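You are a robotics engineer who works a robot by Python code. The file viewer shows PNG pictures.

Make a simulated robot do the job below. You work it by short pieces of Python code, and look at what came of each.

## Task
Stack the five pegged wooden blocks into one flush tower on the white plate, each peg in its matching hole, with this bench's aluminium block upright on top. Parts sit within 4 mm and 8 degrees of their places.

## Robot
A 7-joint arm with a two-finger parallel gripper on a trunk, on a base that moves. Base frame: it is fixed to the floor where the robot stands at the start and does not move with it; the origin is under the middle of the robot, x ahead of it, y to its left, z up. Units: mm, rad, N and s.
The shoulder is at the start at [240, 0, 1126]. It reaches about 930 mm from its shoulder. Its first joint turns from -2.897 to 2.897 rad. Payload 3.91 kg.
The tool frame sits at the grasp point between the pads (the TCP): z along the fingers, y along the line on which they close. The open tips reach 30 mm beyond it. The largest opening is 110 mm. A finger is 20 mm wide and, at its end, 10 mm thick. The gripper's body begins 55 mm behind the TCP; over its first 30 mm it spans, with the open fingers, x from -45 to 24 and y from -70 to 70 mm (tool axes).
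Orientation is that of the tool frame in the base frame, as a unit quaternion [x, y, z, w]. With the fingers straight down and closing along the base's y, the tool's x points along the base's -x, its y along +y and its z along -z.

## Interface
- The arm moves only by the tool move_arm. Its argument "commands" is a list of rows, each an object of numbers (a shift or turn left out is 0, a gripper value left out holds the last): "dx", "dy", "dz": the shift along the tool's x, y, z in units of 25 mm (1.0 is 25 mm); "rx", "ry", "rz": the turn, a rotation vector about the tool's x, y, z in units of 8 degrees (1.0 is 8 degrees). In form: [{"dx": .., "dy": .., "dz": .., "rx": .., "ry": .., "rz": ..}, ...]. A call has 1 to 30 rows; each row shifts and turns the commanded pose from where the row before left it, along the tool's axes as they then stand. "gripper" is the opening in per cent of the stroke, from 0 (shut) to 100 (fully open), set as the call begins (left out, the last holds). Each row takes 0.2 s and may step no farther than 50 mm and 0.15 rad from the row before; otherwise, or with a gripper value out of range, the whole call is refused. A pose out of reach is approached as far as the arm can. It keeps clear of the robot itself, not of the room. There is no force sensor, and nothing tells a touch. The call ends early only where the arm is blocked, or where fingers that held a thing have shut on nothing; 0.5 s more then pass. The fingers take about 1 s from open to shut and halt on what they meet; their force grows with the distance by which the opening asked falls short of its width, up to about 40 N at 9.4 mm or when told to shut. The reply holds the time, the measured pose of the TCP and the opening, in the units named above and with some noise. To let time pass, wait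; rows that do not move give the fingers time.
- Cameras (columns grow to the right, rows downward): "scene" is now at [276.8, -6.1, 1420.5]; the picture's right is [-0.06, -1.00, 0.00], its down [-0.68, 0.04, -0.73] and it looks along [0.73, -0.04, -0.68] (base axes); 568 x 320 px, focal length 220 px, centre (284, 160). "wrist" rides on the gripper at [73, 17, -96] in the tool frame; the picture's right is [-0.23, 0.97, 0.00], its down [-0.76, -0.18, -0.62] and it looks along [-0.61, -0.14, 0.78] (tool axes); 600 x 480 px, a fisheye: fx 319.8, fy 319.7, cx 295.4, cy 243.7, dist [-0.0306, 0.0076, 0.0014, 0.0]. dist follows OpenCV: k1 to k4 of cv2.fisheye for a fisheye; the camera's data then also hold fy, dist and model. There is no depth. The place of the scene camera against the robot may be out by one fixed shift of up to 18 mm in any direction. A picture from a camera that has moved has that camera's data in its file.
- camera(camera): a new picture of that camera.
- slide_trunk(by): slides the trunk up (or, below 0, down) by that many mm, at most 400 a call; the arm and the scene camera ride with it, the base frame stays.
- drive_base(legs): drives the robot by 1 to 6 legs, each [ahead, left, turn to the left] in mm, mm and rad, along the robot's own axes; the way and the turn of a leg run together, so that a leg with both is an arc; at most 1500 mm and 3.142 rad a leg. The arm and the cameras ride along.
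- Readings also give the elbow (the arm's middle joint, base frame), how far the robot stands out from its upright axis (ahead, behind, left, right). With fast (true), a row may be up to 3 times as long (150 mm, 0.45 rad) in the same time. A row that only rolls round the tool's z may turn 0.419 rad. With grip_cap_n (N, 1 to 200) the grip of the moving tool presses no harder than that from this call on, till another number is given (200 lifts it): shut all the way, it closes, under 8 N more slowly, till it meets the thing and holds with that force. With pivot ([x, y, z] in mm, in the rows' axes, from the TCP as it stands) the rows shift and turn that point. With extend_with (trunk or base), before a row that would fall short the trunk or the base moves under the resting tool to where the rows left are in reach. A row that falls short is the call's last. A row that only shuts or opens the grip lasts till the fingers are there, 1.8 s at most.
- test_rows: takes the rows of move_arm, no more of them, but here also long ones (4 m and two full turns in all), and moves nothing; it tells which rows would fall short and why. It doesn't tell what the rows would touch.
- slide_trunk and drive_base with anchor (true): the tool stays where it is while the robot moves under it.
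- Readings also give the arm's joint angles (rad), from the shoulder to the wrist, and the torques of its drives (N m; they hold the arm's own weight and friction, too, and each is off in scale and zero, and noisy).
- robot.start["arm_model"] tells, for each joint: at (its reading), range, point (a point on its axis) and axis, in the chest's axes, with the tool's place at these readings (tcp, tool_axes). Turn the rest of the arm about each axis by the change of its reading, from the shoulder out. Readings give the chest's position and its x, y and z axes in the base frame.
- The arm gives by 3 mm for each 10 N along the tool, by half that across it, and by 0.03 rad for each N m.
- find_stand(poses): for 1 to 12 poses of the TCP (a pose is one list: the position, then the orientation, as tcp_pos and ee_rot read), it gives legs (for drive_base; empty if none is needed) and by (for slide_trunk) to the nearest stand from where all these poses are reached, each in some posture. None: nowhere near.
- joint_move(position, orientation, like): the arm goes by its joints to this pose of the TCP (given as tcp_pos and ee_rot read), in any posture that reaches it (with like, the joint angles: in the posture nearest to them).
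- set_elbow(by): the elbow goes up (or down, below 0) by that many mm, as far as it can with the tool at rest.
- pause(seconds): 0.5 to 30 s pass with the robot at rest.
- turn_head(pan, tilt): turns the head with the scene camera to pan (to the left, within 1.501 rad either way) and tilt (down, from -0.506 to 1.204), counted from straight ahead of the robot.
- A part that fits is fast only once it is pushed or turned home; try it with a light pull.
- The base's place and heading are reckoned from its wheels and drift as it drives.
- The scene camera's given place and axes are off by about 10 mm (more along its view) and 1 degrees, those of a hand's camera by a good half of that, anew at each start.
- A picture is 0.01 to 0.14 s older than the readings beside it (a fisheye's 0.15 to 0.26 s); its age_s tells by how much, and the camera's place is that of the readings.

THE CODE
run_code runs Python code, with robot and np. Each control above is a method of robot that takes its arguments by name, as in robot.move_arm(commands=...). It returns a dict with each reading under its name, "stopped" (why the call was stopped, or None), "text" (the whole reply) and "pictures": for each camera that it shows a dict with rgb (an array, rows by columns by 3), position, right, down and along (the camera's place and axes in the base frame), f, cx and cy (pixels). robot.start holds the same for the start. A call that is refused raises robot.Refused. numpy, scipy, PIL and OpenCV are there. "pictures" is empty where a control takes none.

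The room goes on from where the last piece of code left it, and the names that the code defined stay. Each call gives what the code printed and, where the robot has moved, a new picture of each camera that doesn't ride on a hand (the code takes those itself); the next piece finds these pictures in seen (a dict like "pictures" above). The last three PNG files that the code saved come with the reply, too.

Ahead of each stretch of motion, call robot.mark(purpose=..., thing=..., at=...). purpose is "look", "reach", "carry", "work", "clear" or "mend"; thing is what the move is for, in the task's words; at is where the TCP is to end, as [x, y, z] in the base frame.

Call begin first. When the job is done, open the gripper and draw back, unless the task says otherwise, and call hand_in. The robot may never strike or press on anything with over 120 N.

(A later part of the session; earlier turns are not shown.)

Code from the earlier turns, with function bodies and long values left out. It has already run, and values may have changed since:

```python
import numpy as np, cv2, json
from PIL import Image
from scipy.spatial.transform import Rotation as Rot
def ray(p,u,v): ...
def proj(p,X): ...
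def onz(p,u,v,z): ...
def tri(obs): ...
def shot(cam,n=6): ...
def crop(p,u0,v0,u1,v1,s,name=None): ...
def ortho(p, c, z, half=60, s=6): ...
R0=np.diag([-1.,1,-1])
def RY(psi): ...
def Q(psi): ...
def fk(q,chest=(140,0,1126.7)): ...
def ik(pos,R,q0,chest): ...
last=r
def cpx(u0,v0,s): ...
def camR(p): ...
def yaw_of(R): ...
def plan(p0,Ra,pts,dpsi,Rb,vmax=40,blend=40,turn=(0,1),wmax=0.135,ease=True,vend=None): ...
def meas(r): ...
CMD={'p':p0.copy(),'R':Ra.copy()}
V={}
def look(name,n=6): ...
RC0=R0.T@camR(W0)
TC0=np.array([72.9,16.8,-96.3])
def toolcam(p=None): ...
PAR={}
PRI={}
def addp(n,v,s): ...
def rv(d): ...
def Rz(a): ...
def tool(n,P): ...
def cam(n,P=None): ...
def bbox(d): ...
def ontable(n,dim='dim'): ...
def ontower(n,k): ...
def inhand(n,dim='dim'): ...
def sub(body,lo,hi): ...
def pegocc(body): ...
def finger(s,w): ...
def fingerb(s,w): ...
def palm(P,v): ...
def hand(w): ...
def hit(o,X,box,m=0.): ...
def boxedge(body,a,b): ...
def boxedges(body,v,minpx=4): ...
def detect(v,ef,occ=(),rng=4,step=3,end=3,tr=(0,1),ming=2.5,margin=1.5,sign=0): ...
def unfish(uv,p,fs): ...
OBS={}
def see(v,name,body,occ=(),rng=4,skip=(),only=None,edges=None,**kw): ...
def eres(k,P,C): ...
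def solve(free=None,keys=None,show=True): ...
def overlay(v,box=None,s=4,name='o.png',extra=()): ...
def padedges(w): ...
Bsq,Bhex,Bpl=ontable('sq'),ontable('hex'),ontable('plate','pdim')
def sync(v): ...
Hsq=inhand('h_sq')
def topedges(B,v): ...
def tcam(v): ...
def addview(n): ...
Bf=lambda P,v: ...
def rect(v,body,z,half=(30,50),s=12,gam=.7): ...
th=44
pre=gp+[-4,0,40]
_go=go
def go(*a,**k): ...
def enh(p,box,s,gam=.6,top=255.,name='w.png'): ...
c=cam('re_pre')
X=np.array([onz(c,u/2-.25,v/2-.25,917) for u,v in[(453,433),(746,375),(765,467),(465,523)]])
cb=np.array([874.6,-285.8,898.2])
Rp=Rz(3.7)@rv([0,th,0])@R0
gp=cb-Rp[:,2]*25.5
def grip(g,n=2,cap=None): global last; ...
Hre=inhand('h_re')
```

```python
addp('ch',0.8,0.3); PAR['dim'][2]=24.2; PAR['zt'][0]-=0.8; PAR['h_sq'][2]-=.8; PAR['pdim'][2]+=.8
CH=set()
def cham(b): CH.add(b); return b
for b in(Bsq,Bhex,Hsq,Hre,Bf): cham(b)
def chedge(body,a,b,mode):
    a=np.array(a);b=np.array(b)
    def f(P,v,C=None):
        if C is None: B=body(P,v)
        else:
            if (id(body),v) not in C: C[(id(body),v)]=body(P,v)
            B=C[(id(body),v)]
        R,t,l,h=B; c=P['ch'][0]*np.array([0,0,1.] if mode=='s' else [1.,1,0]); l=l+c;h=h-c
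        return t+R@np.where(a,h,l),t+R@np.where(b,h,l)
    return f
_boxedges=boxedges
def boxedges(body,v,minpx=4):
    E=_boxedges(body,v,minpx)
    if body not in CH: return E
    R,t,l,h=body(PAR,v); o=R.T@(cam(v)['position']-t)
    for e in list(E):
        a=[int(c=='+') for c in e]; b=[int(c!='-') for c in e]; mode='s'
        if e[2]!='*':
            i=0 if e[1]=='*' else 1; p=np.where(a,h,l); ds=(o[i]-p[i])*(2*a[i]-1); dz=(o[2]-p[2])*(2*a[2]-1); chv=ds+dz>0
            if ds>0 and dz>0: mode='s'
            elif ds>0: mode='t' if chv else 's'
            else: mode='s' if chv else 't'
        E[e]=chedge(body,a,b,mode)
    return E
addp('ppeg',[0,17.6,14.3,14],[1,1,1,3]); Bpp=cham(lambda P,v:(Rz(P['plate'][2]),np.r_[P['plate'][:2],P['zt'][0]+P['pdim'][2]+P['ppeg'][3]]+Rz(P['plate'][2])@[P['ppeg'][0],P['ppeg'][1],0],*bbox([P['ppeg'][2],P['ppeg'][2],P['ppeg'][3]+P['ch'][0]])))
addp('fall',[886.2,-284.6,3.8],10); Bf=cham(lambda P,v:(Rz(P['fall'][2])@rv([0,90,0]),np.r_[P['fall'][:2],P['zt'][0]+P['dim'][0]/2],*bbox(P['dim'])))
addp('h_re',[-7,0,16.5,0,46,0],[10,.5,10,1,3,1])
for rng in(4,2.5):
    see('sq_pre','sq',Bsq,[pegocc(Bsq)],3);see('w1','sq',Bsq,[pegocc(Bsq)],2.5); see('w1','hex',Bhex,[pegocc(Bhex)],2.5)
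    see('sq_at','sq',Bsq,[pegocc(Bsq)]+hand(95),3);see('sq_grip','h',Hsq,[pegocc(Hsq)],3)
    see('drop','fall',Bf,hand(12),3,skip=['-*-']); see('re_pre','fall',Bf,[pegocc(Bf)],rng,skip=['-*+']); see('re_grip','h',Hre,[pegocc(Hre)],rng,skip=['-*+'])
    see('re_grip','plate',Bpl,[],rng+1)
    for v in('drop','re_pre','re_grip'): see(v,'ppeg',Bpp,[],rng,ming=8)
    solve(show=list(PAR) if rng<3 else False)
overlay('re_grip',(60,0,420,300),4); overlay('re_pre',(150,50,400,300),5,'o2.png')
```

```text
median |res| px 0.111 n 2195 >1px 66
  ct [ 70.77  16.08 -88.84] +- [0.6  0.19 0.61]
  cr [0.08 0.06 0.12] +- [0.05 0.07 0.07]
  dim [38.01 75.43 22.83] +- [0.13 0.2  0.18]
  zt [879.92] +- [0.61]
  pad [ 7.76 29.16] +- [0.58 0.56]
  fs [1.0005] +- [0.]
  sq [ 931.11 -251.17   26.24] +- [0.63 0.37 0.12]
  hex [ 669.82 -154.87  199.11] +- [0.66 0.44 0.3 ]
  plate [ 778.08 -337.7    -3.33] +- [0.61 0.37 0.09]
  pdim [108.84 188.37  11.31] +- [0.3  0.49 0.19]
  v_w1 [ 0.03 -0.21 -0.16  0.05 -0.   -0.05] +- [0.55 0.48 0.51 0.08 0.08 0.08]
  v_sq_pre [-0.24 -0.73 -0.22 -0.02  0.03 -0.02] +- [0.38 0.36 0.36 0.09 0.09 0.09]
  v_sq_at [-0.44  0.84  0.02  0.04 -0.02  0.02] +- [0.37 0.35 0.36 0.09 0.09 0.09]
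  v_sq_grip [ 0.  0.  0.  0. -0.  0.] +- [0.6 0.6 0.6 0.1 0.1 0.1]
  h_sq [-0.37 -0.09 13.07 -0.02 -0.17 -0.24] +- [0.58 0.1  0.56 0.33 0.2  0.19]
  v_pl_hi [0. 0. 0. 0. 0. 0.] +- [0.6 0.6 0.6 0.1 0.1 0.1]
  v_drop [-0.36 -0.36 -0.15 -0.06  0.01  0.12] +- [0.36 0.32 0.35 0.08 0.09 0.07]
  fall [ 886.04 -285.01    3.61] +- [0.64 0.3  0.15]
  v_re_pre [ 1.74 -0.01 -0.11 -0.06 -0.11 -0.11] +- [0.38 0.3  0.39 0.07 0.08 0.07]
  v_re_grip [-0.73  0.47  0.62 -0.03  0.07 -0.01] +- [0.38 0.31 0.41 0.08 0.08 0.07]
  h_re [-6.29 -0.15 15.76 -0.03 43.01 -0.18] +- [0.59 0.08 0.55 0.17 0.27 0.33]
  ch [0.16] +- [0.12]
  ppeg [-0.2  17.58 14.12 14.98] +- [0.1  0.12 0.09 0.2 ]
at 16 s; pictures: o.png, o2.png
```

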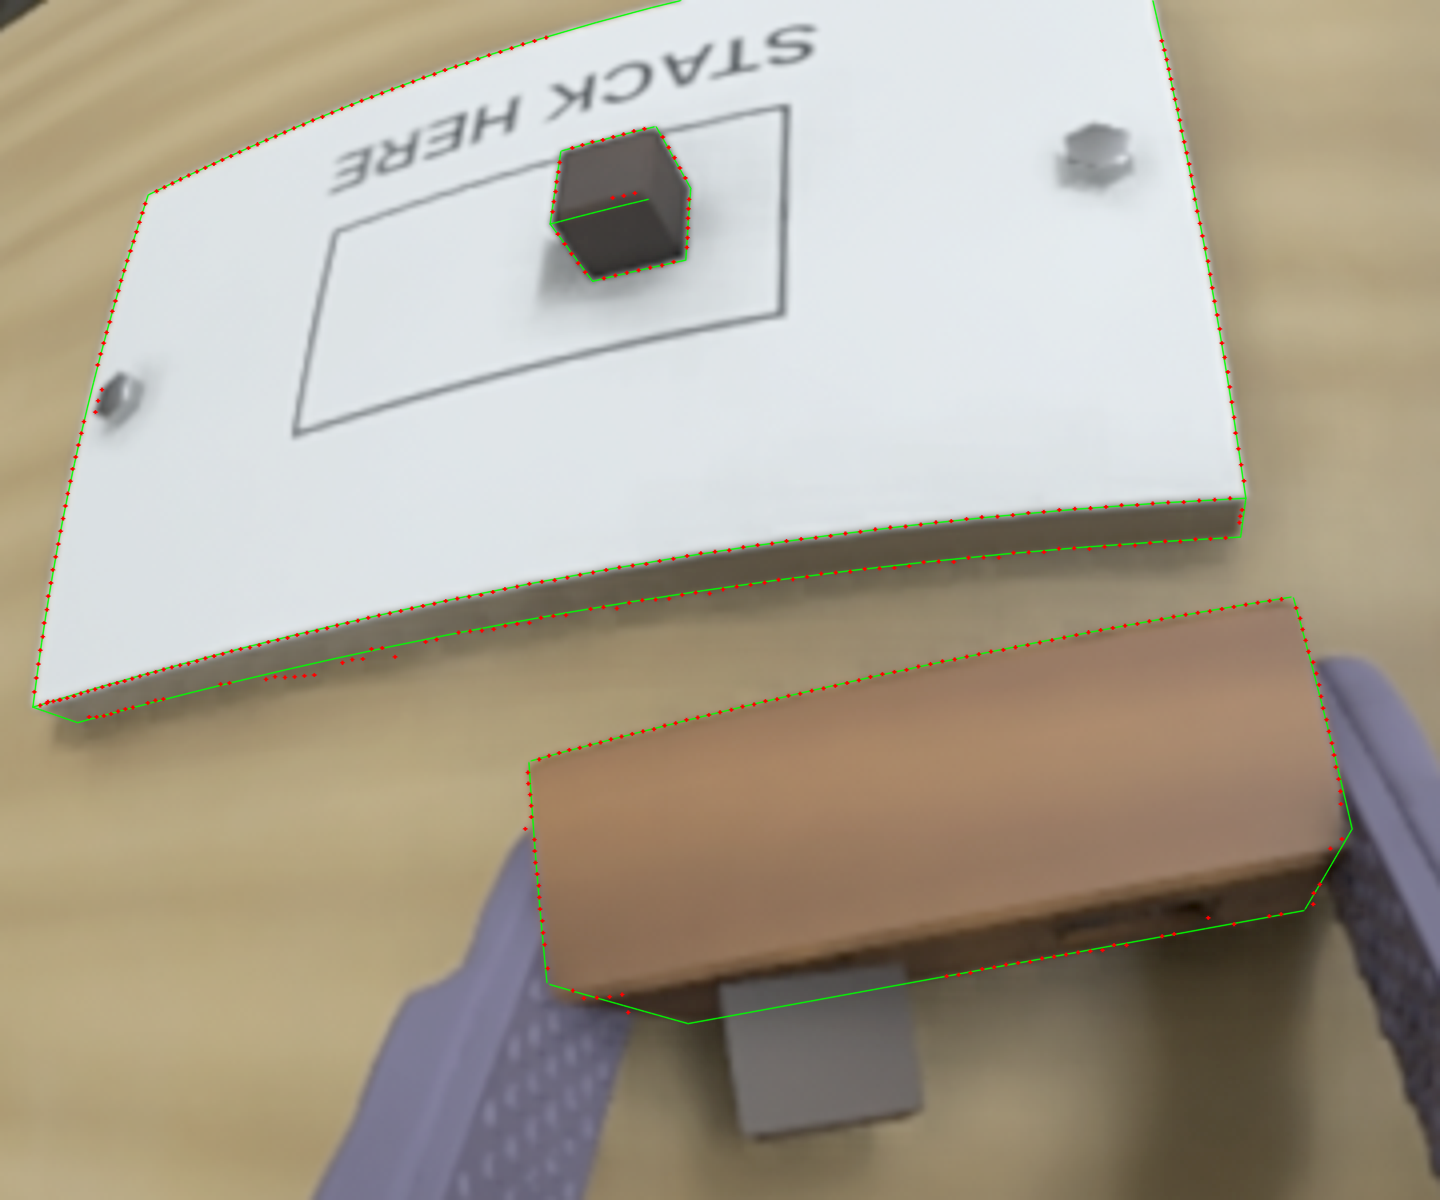

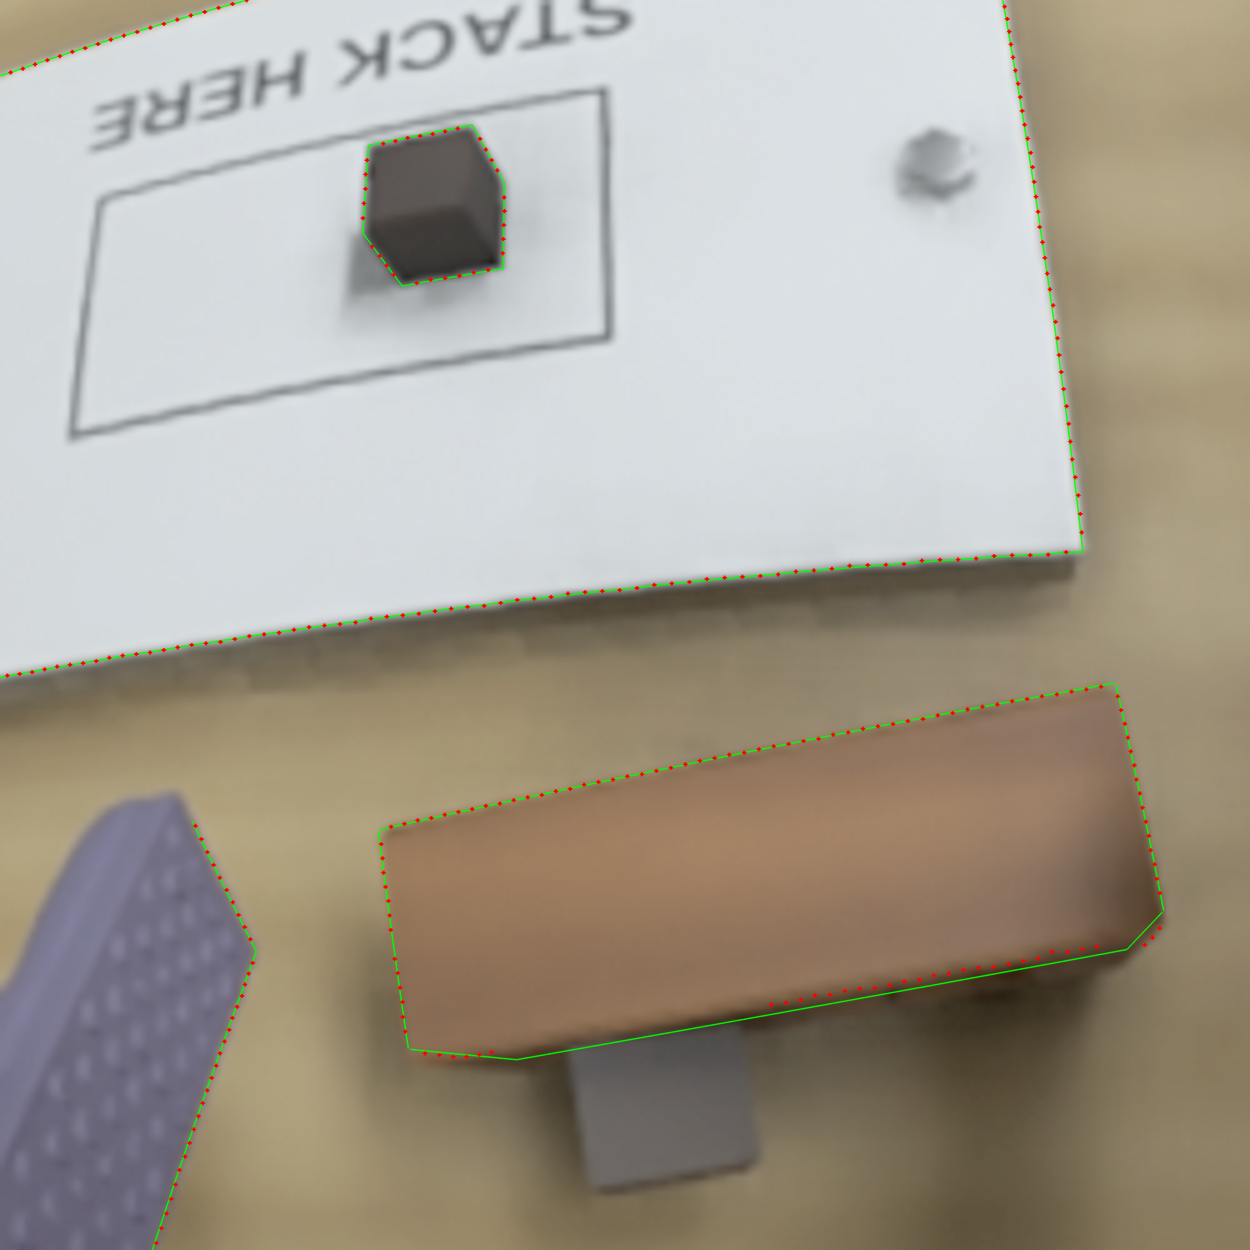

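```python
addp('ch',1.15,0.05); PAR['dim'][2]=24.9; PAR['h_sq'][2]-=1; PAR['fall'][0]+=1.2; PAR['ppeg'][3]+=1
addp('h_re',[-7.3,-.1,15,0,45.5,0],[10,.5,10,1,1,1])
for rng in(4,2.5,2.5):
    see('drop','fall',Bf,hand(12),3,skip=['-*-'])
    for v,n,B in(('re_pre','fall',Bf),('re_grip','h',Hre)):
        E=boxedges(B,v); E['-*+']=chedge(B,[0,0,1],[0,1,1],'t'); see(v,n,B,[],rng,edges=E,skip=['+*+']); 
        if v=='re_grip': see(v,n+'2',B,[pegocc(B)],rng,edges=E,only=['+*+'])
    for v in('drop','re_pre','re_grip'): see(v,'ppeg',Bpp,[],rng,ming=15)
    solve(show=False)
solve(show=list(PAR))
overlay('re_grip',(170,125,420,320),6); overlay('re_pre',(150,50,400,300),5,'o2.png')
Image.fromarray(np.vstack([rect('sq_at',Bsq,0,(25,50),gam=.5),rect('sq_grip',Hsq,0,(25,50),gam=.5)])).save('r.png')
```

```text
median |res| px 0.106 n 2272 >1px 36
  ct [ 70.17  16.1  -89.15] +- [0.6  0.19 0.61]
  cr [0.08 0.12 0.14] +- [0.05 0.07 0.07]
  dim [37.92 75.49 24.96] +- [0.12 0.2  0.08]
  zt [879.35] +- [0.61]
  pad [ 8.23 28.87] +- [0.57 0.56]
  fs [1.0001] +- [0.]
  sq [ 931.24 -251.04   26.21] +- [0.63 0.36 0.12]
  hex [ 670.08 -154.71  199.09] +- [0.66 0.44 0.3 ]
  plate [ 778.6  -337.69   -3.34] +- [0.6  0.37 0.09]
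  pdim [108.94 188.49  11.8 ] +- [0.3  0.49 0.19]
  v_w1 [-0.03 -0.14 -0.06  0.08 -0.04 -0.05] +- [0.55 0.48 0.51 0.08 0.08 0.08]
  v_sq_pre [-0.4  -0.73 -0.05 -0.02  0.04 -0.02] +- [0.38 0.36 0.36 0.09 0.09 0.09]
  v_sq_at [-0.71  0.78  0.28  0.02 -0.    0.02] +- [0.37 0.35 0.35 0.09 0.09 0.09]
  v_sq_grip [0. 0. 0. 0. 0. 0.] +- [0.6 0.6 0.6 0.1 0.1 0.1]
  h_sq [-0.8  -0.11 11.76  0.02 -0.25 -0.25] +- [0.58 0.1  0.55 0.33 0.19 0.18]
  v_pl_hi [0. 0. 0. 0. 0. 0.] +- [0.6 0.6 0.6 0.1 0.1 0.1]
  v_drop [-0.07 -0.46 -0.34 -0.02  0.01  0.08] +- [0.36 0.32 0.35 0.08 0.09 0.07]
  fall [ 888.4  -284.88    3.45] +- [0.62 0.3  0.12]
  v_re_pre [ 1.8   0.06 -0.47 -0.08 -0.05 -0.07] +- [0.38 0.3  0.38 0.07 0.08 0.07]
  v_re_grip [-0.59  0.49  0.64 -0.02  0.04 -0.01] +- [0.38 0.31 0.41 0.08 0.08 0.07]
  h_re [-7.88 -0.13 15.1   0.18 46.12  0.19] +- [0.59 0.08 0.55 0.11 0.14 0.33]
  ch [1.16] +- [0.04]
  ppeg [-0.13 17.6  14.15 15.89] +- [0.1  0.12 0.08 0.17]
at 16 s; pictures: o.png, o2.png, r.png
```

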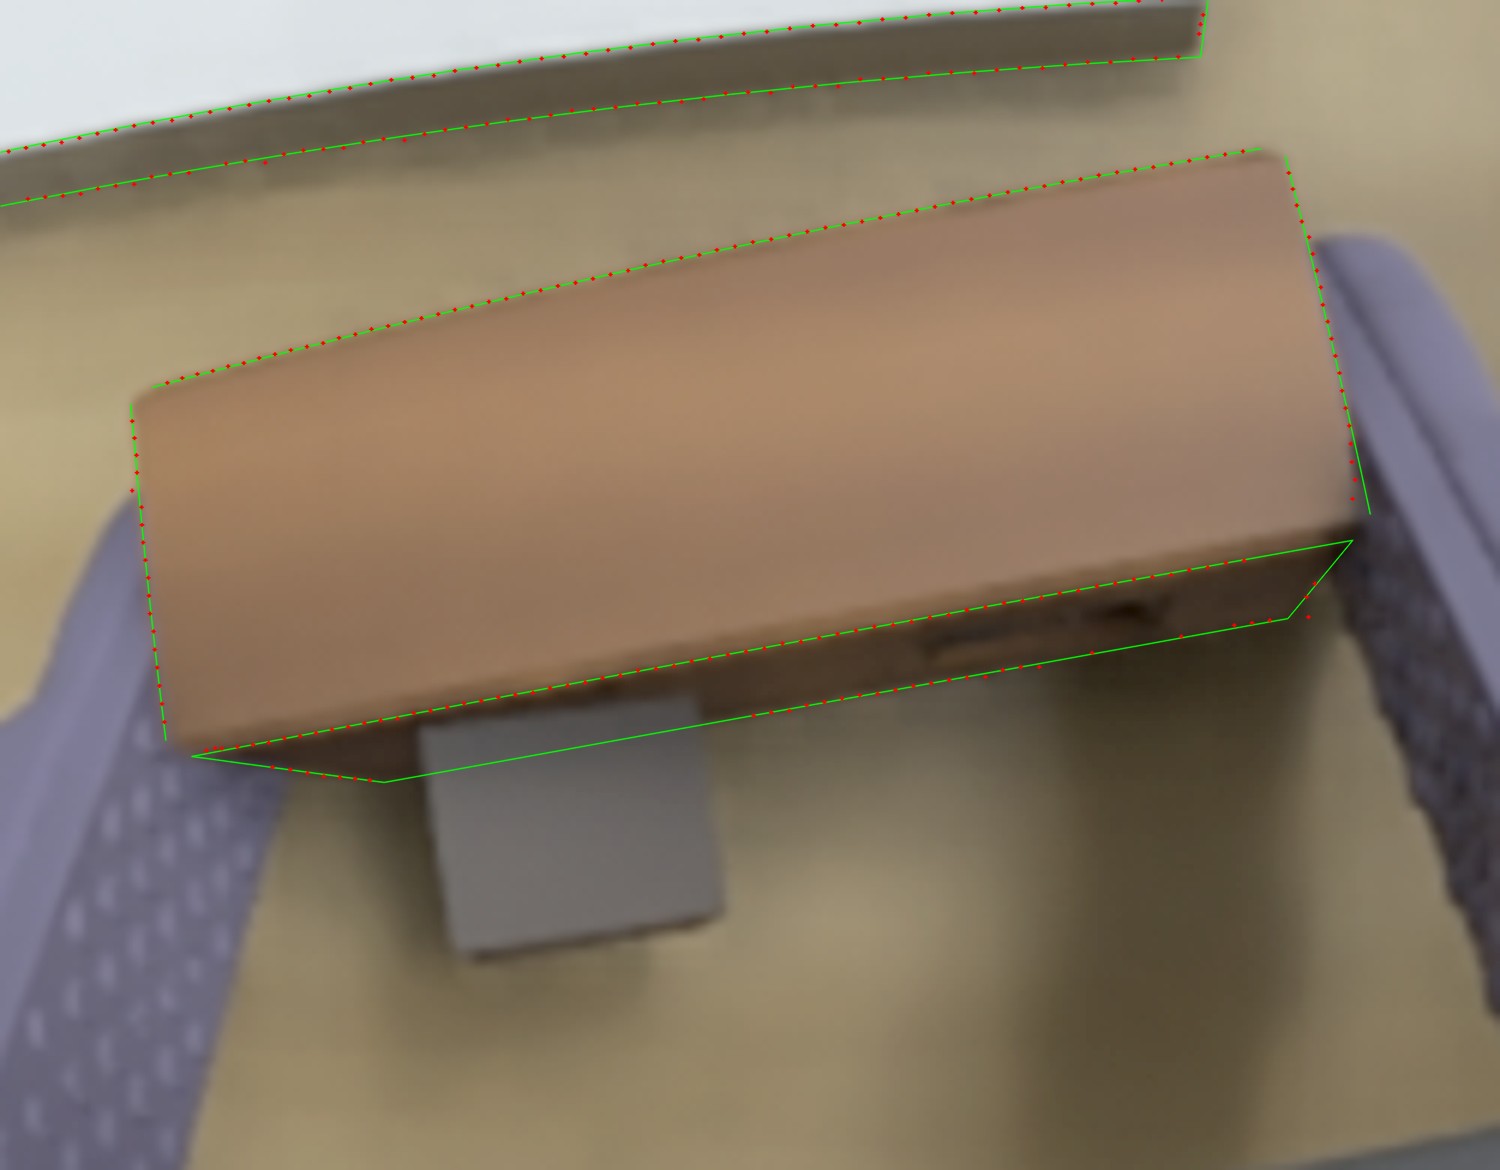

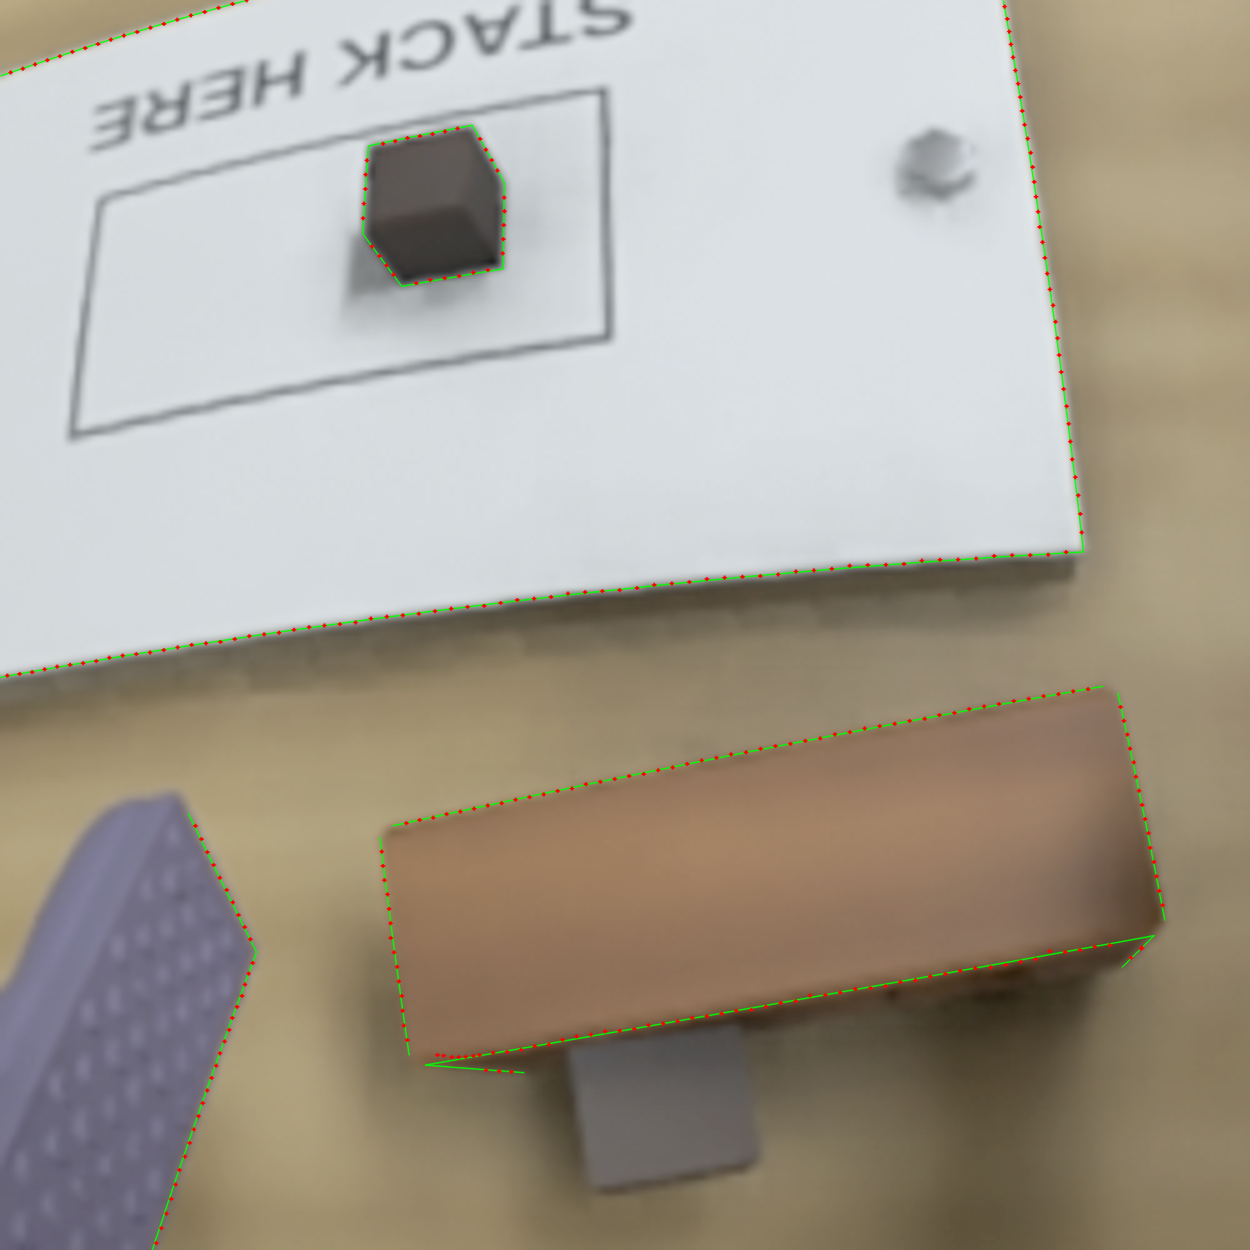

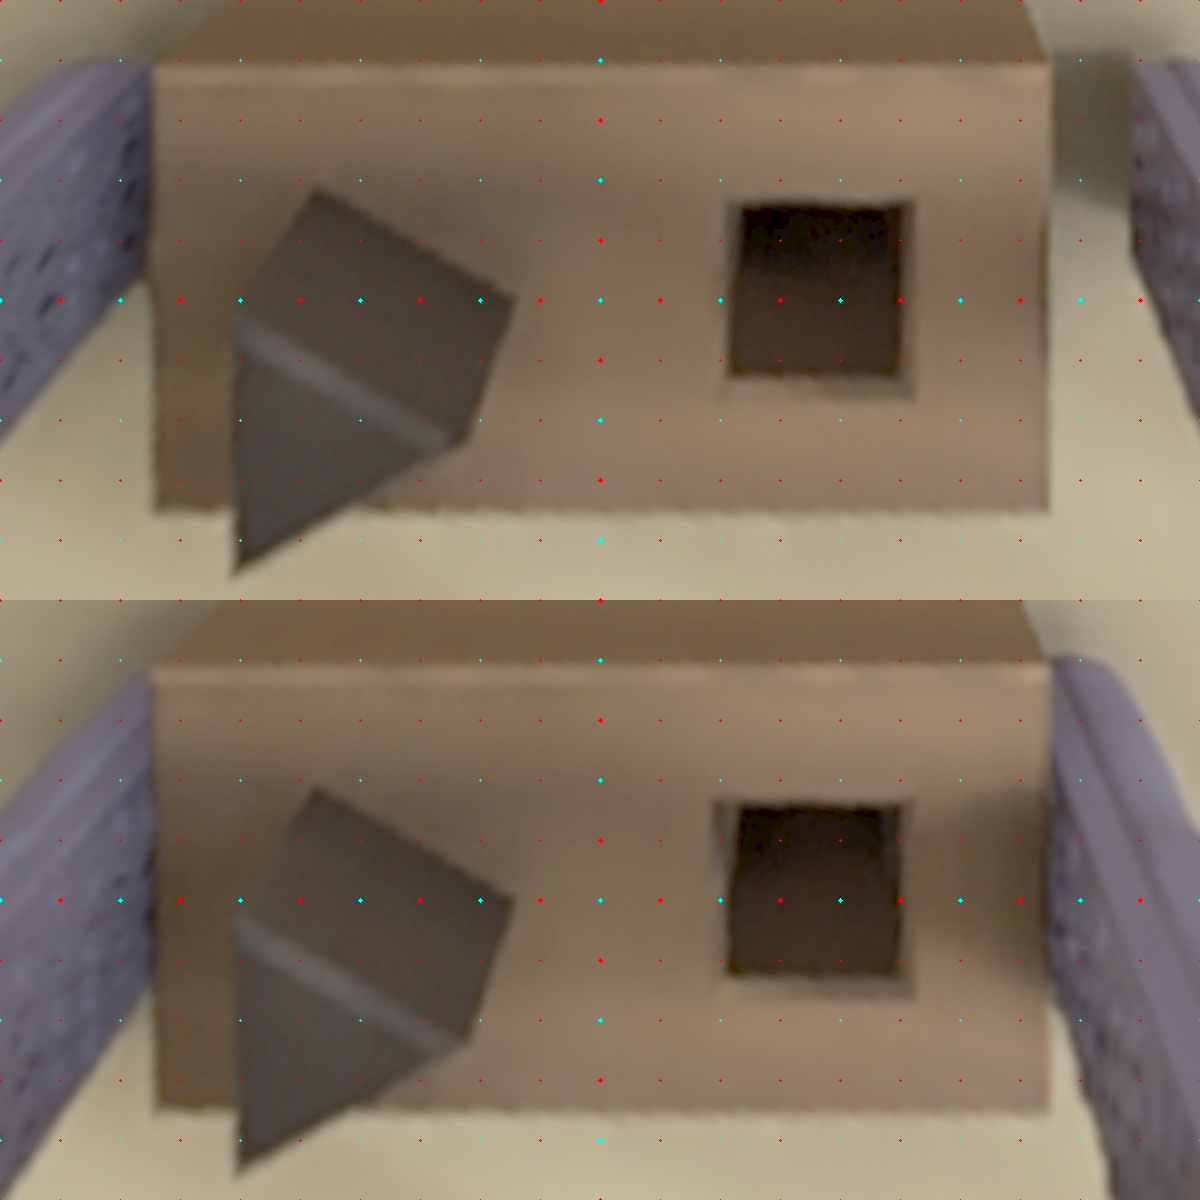

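```python
def Hmat(h): return R0@rv([h[3],h[4],0])@Rz(h[5])
def tool_for(h,Rb,tb): R=Rb@Hmat(h).T; return R,tb-R@h[:3]
zp=PAR['zt'][0]+PAR['pdim'][2]
Rq,tq=tool_for(PAR['h_re'],Rz(PAR['plate'][2]),np.r_[PAR['plate'][:2],zp+25]); print(tq)
robot.mark(purpose='mend',thing='wooden block with the square hole',at=list(tq.round(1)))
go([gp+[-3,-1,22]],Rb=Rp,vmax=14)
look('re_up');addview('re_up')
def seeRe(v,B,rng=3):
    E=boxedges(B,v); E['-*+']=chedge(B,[0,0,1],[0,1,1],'t'); see(v,'h',B,[],rng,edges=E,skip=['+*+']); see(v,'h2',B,[pegocc(B)],rng,edges=E,only=['+*+'])
addp('h_tmp',PAR['h_re'],[3,.5,3,1,3,1]); Ht=cham(inhand('h_tmp'))
seeRe('re_up',Ht); solve(['h_tmp'],[k for k in OBS if k[0]=='re_up']); print(PAR['h_re'].round(2))
for k in [k for k in OBS if k[0]=='re_up']: del OBS[k]
```

```text
[ 762.29120066 -336.52041195  920.93029811]
2 rows; stopped None tcp [ 890.7 -285.   938.8] err [1.4 0.7 0.3] rot err deg [-0.13 -0.17 -0.06] w 74.9 
 q [0.028, 1.545, 1.658, 0.836, 0.895, 1.932, 2.119] tq [0.09, 23.21, -9.89, -0.51, -0.76, 0.44, 0.08] elbow [774.5, -25.3, 1112.0] chest [313.8, 21.8, 1125.6] []
cmd cam in tool [ 70.75  18.72 -95.1 ] [-0.07 -0.18  0.09]
meas cam in tool [ 71.41  17.88 -94.11] [-0.14 -0.02 -0.05]
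median |res| px 0.149 n 181 >1px 23
  h_tmp [-8.03 -0.23 15.36  0.18 46.29 -0.46] +- [0.08 0.06 0.11 0.1  0.13 0.33]
[-7.88 -0.13 15.1   0.18 46.12  0.19]
at 16 s; pictures: scene, w.png
```

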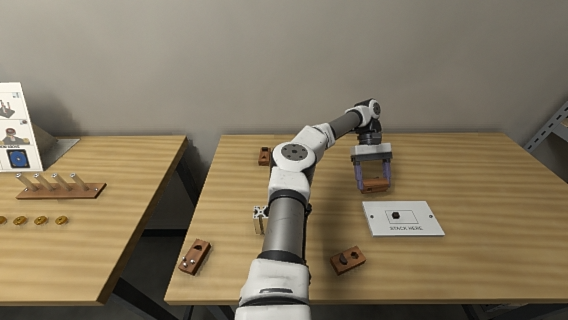

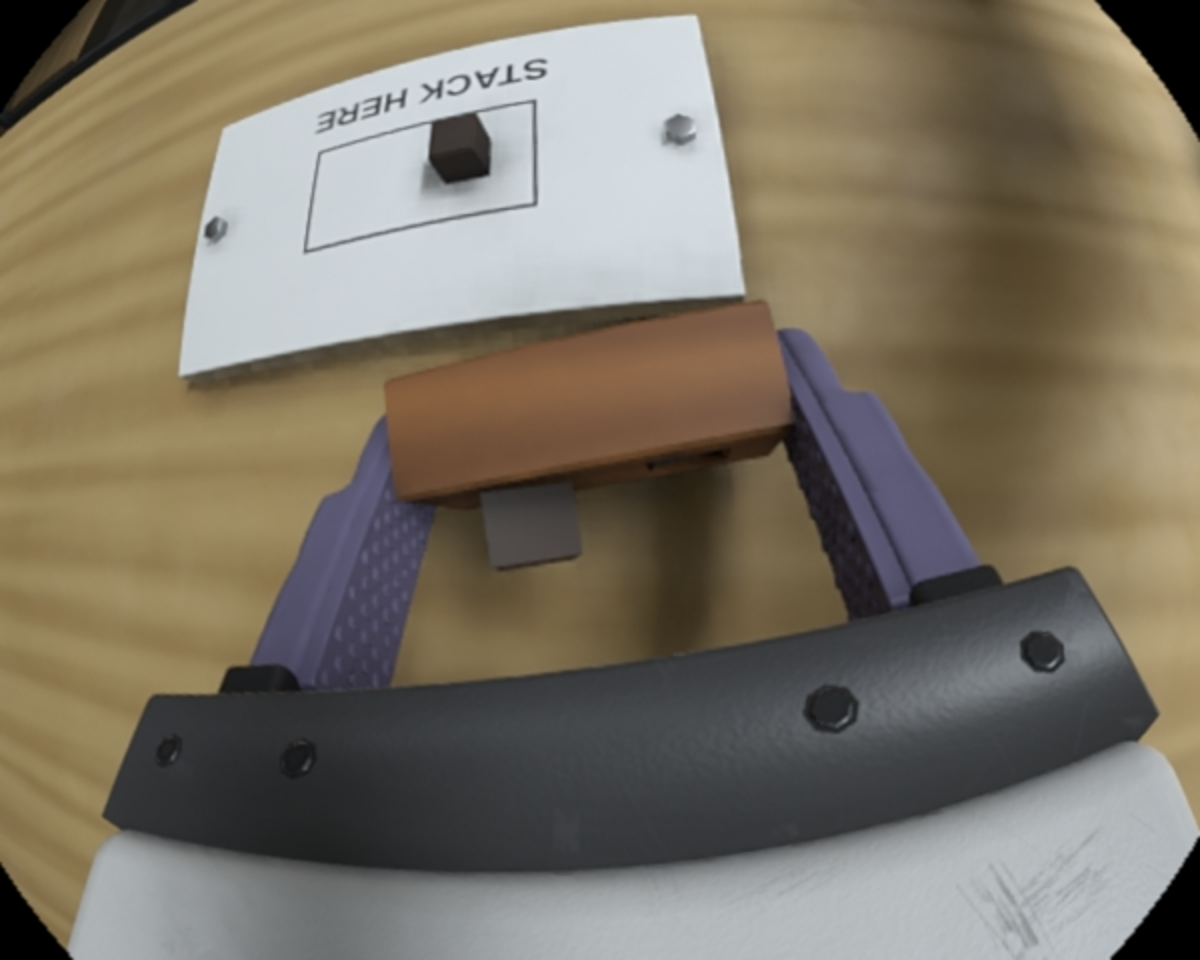

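```python
robot.mark(purpose='carry',thing='wooden block with the square hole',at=list(tq.round(1)))
go([[868,-293,968],tq+[8,3,48],tq+[0,0,26]],Rb=Rq,vmax=25,turn=(0,.9),wmax=.125)
look('p1a');addview('p1a')
```

```text
16 rows; stopped None tcp [ 762.1 -334.8  946.4] err [-0.2  1.7 -0.5] rot err deg [-0.06 -0.04  0.02] w 74.9 
 q [0.024, 1.862, 1.847, 2.155, 2.161, 1.623, 0.956] tq [-0.45, 15.73, -11.52, -1.33, 0.8, 0.4, 0.0] elbow [759.8, -22.2, 1218.1] chest [313.8, 21.7, 1125.3] []
cmd cam in tool [ 75.08  17.16 -94.99] [ 0.04 -0.14 -0.16]
meas cam in tool [ 74.41  15.48 -95.2 ] [ 0.02 -0.11 -0.1 ]
at 20 s; pictures: scene, w.png
```

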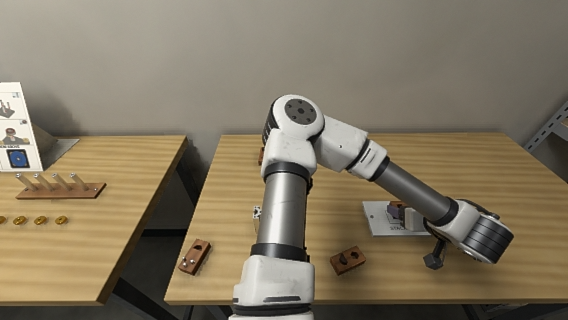

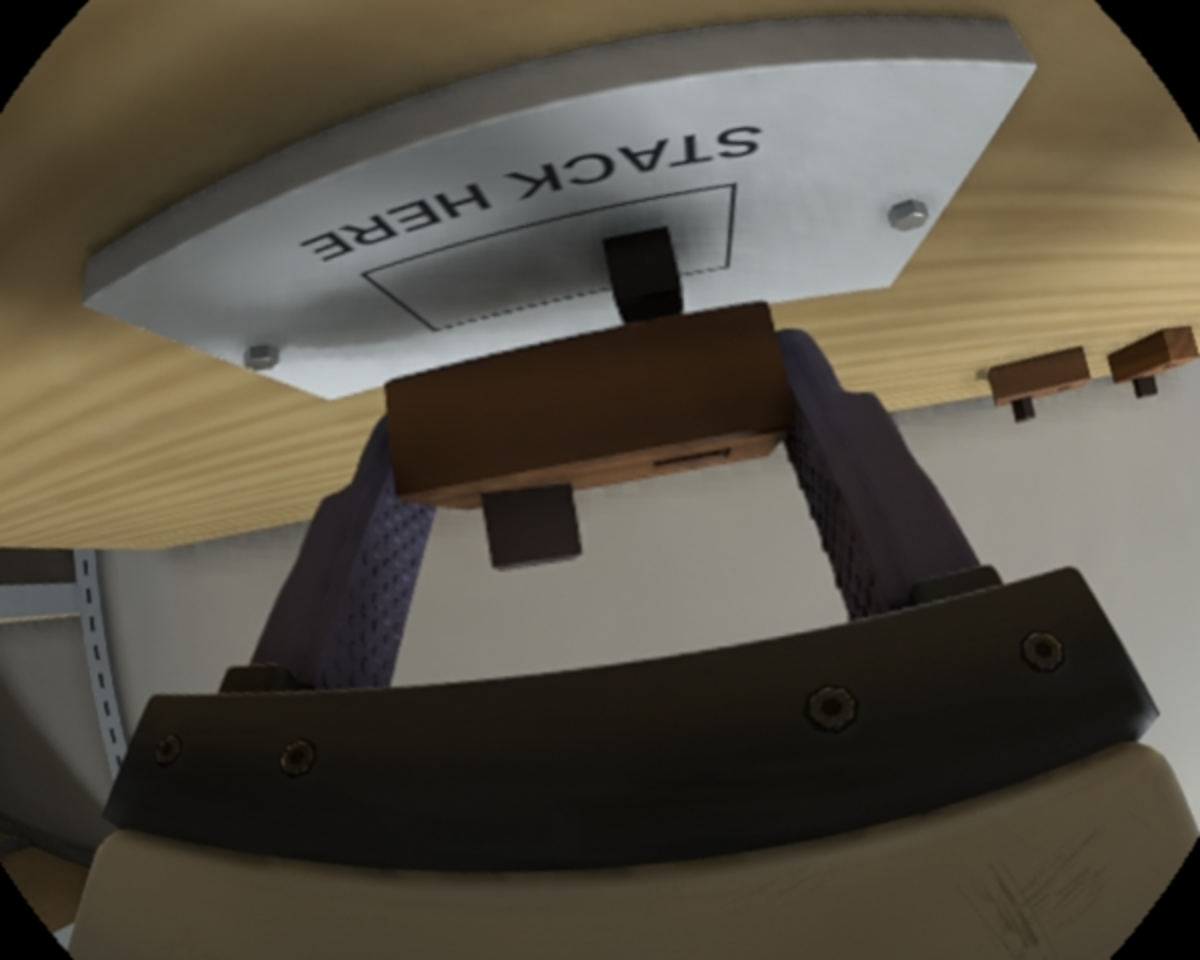

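```python
for n in V: PRI['v_'+n]=(np.zeros(6),np.array([1,1,1,.12,.12,.12]))
def addview(n):
    p=V[n]; Rt=camR(p)@RC0.T; p['Rt']=Rt; p['tt']=p['position']-Rt@TC0; addp('v_'+n,np.zeros(6),[1,1,1,.12,.12,.12])
del PAR['h_tmp'],PAR['v_pl_hi'],PAR['v_re_up']
def rel(v,H,B,ys=17.7):
    R,t,l,h=H(PAR,v); Rb,tb,_,_=B(PAR,v); o=Rb.T@(t+R@[0,0,l[2]]-tb); M=Rb.T@R
    if M[0,0]<0: M=M@Rz(180)
    print(v,'bottom centre in the lower part frame',o.round(2),'turn deg',np.degrees(Rot.from_matrix(M).as_rotvec()).round(2)); return o,M
v='p1a'
for rng in(8,3):
    see(v,'plate',Bpl,[Hre]+hand(75),rng,skip=['-*-','--*','-+*']); see(v,'ppeg',Bpp,[Hre],rng,ming=10); see(v,'h',Hre,[],3,skip=['+*+']); see(v,'h2',Hre,[pegocc(Hre)],3,only=['+*+'])
    solve(show=list(PAR) if rng==3 else False)
rel(v,Hre,Bpl)
R,t=tool(v,PAR); print('true-cmd',(t-CMD['p']).round(2))
overlay(v,(30,0,530,300),3); overlay(v,(170,80,420,300),6,'o2.png')
```

```text
median |res| px 0.111 n 2793 >1px 55
  ct [ 69.53  16.06 -88.66] +- [0.63 0.2  0.61]
  cr [0.07 0.16 0.13] +- [0.05 0.07 0.07]
  dim [37.92 75.52 24.94] +- [0.14 0.24 0.09]
  zt [878.74] +- [0.7]
  pad [ 8.73 29.27] +- [0.61 0.58]
  fs [0.9989] +- [0.]
  sq [ 931.38 -251.03   26.2 ] +- [0.77 0.48 0.13]
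  hex [ 670.21 -154.73  199.12] +- [0.78 0.58 0.3 ]
  plate [ 778.88 -337.85   -3.35] +- [0.66 0.47 0.09]
  pdim [109.16 188.7   11.8 ] +- [0.35 0.59 0.19]
  v_w1 [-0.1  -0.3  -0.1   0.08 -0.03 -0.04] +- [0.79 0.69 0.74 0.09 0.09 0.09]
  v_sq_pre [-0.63 -0.94 -0.19 -0.01  0.04 -0.02] +- [0.54 0.51 0.47 0.11 0.11 0.1 ]
  v_sq_at [-1.04  0.58  0.15  0.03 -0.01  0.02] +- [0.53 0.5  0.46 0.11 0.1  0.1 ]
  v_sq_grip [ 0.  0.  0.  0.  0. -0.] +- [1.   1.   1.   0.12 0.12 0.12]
  h_sq [-1.31 -0.12 12.25  0.03 -0.22 -0.25] +- [0.62 0.1  0.56 0.33 0.18 0.18]
  v_drop [-0.04 -0.56 -0.43 -0.05  0.01  0.04] +- [0.46 0.44 0.45 0.09 0.1  0.07]
  fall [ 888.85 -284.99    3.43] +- [0.7  0.42 0.13]
  v_re_pre [ 2.23 -0.05 -0.47 -0.09 -0.06 -0.09] +- [0.55 0.42 0.55 0.08 0.09 0.07]
  v_re_grip [-0.24  0.43  0.63 -0.04  0.01 -0.  ] +- [0.56 0.42 0.58 0.08 0.09 0.08]
  h_re [-8.49 -0.16 15.71  0.18 46.26  0.02] +- [0.62 0.07 0.55 0.08 0.11 0.25]
  ch [1.13] +- [0.03]
  ppeg [ 0.01 17.72 14.15 15.96] +- [0.09 0.11 0.07 0.15]
  v_p1a [-0.2   0.84  0.4   0.11  0.06  0.08] +- [0.65 0.45 0.66 0.06 0.08 0.09]
p1a bottom centre in the lower part frame [-0.2   1.45 24.97] turn deg [-0.03  0.05 -0.01]
true-cmd [-0.68  1.35 -1.74]
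at 20 s; pictures: o.png, o2.png
```

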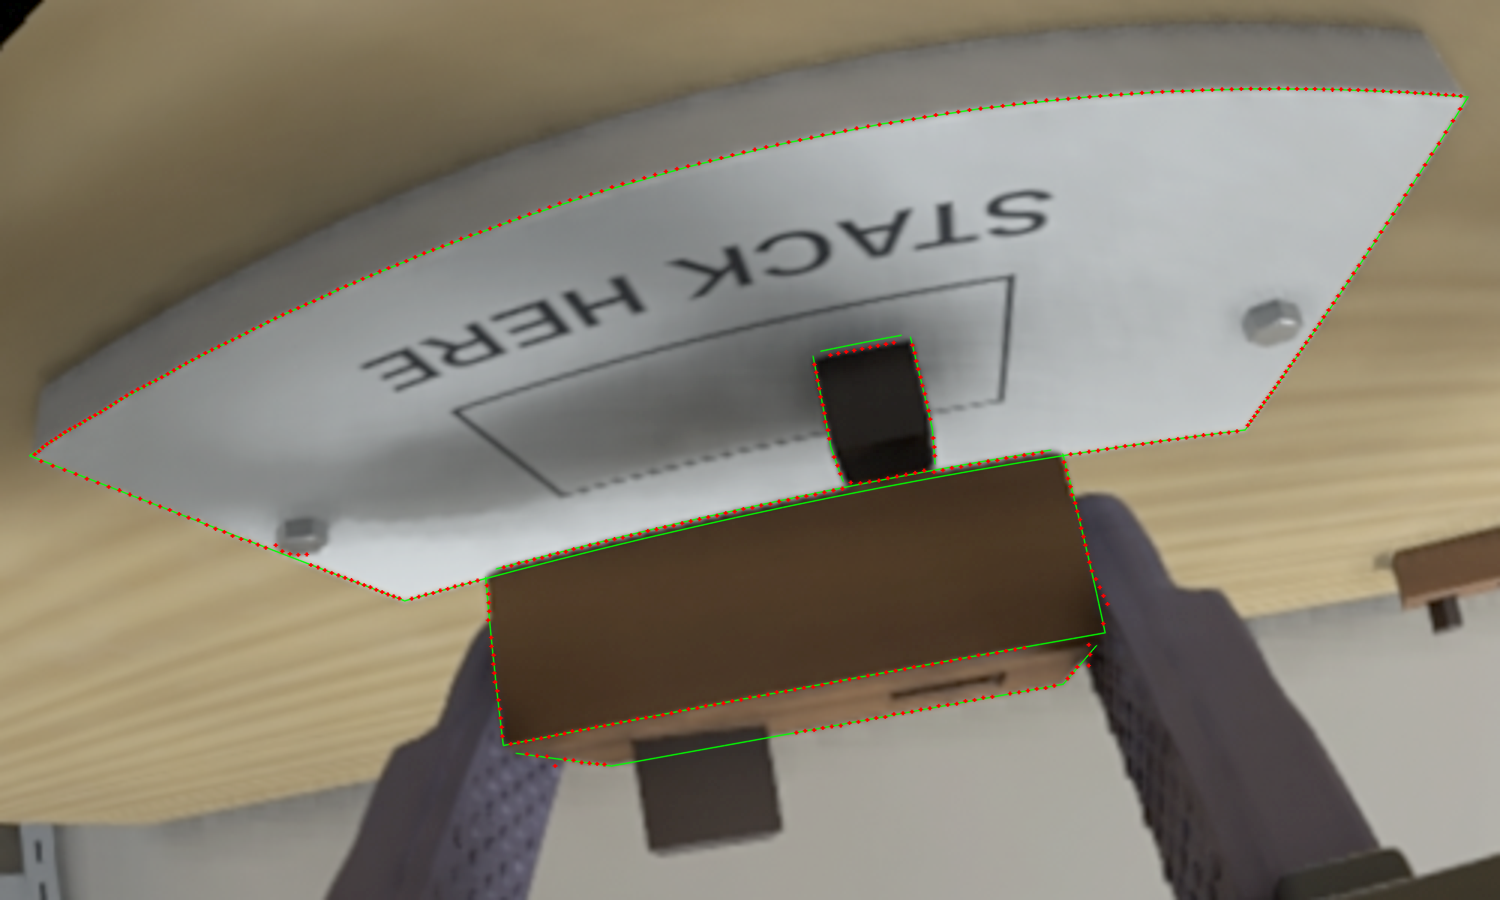

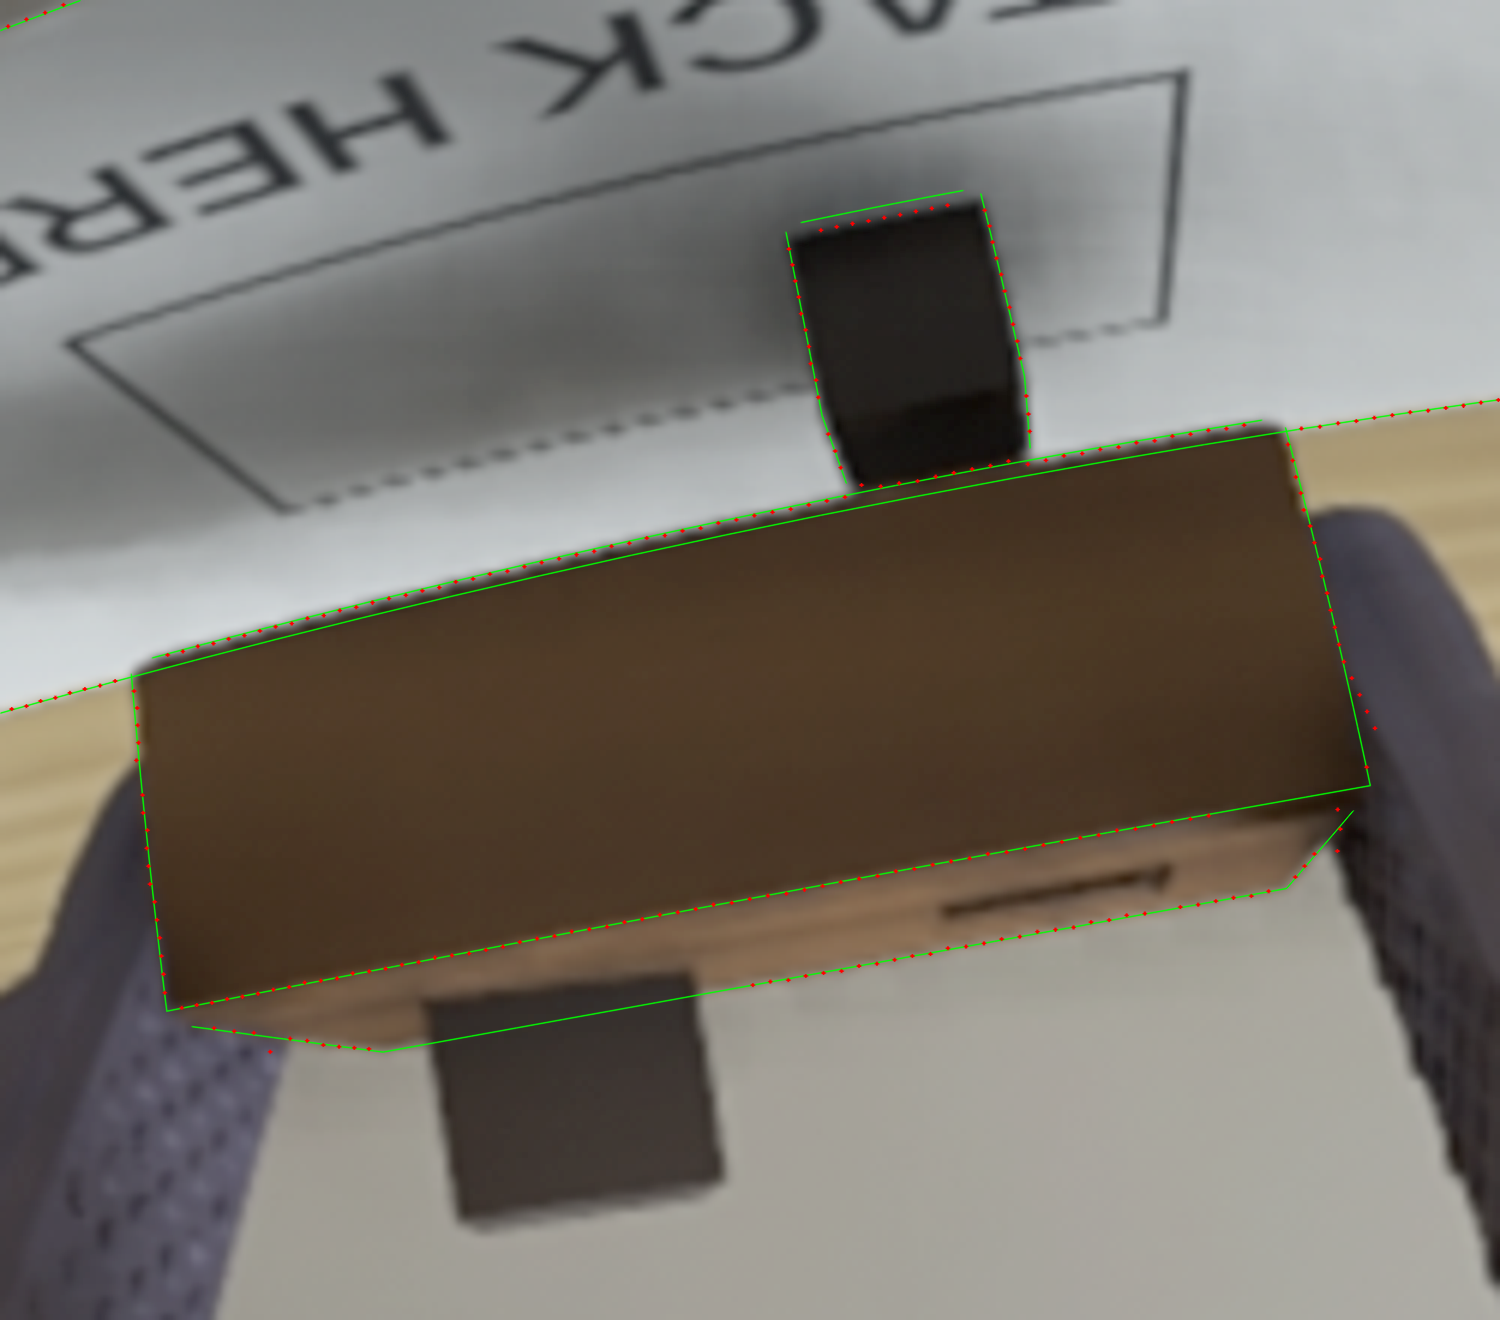

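```python
OBS.pop(('p1a','ppeg','-*-'),None)
def nudge(v,H,B,zt,gain=1.,rot=True,**kw):
    R,t,l,h=H(PAR,v); Rb,tb,_,_=B(PAR,v); o,M=rel(v,H,B); bot=t+R@[0,0,l[2]]; Rt,tt=tool(v,PAR)
    w=Rot.from_matrix(Rb@M.T@Rb.T).as_rotvec()*gain*rot; D=Rot.from_rotvec(w).as_matrix()
    d=Rb@np.array([-o[0]*gain,-o[1]*gain,zt-o[2]])+(D-np.eye(3))@(tt-bot)
    return go([CMD['p']+d],Rb=D@CMD['R'],**kw)
nudge('p1a',Hre,Bpl,17,vmax=5)
v='p1b'; look(v);addview(v)
def fit1(v):
    for rng in(6,3):
        see(v,'plate',Bpl,[Hre]+hand(75),rng,skip=['-*-','--*','-+*']); see(v,'ppeg',Bpp,[Hre],rng,ming=10,skip=['-*-']); see(v,'h',Hre,[],3,skip=['+*+']); see(v,'h2',Hre,[pegocc(Hre)],3,only=['+*+'])
        solve(['v_'+v,'h_re'],[k for k in OBS if k[0]==v],show=rng==3)
    return rel(v,Hre,Bpl)
fit1(v)
```

```text
p1a bottom centre in the lower part frame [-0.2   1.45 24.97] turn deg [-0.03  0.05 -0.01]
2 rows; stopped None tcp [ 761.1 -336.9  938.1] err [-1.3  1.1 -0.8] rot err deg [-0.09  0.02  0.01] w 74.9 
 q [0.037, 1.85, 1.864, 2.147, 2.175, 1.62, 0.948] tq [-0.02, 15.61, -11.22, -0.97, 0.94, 0.35, -0.04] elbow [758.1, -26.7, 1215.8] chest [313.8, 21.7, 1125.3] []
cmd cam in tool [ 73.6   16.37 -96.02] [-0.03 -0.07 -0.12]
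meas cam in tool [ 72.06  15.35 -95.64] [-0.09 -0.08 -0.05]
median |res| px 0.101 n 490 >1px 9
  h_re [-8.6  -0.18 15.84  0.19 46.28 -0.14] +- [0.08 0.06 0.11 0.09 0.12 0.3 ]
p1b bottom centre in the lower part frame [-0.29 -0.52 17.69] turn deg [-0.03  0.11 -0.13]
at 21 s; pictures: scene, w.png
```

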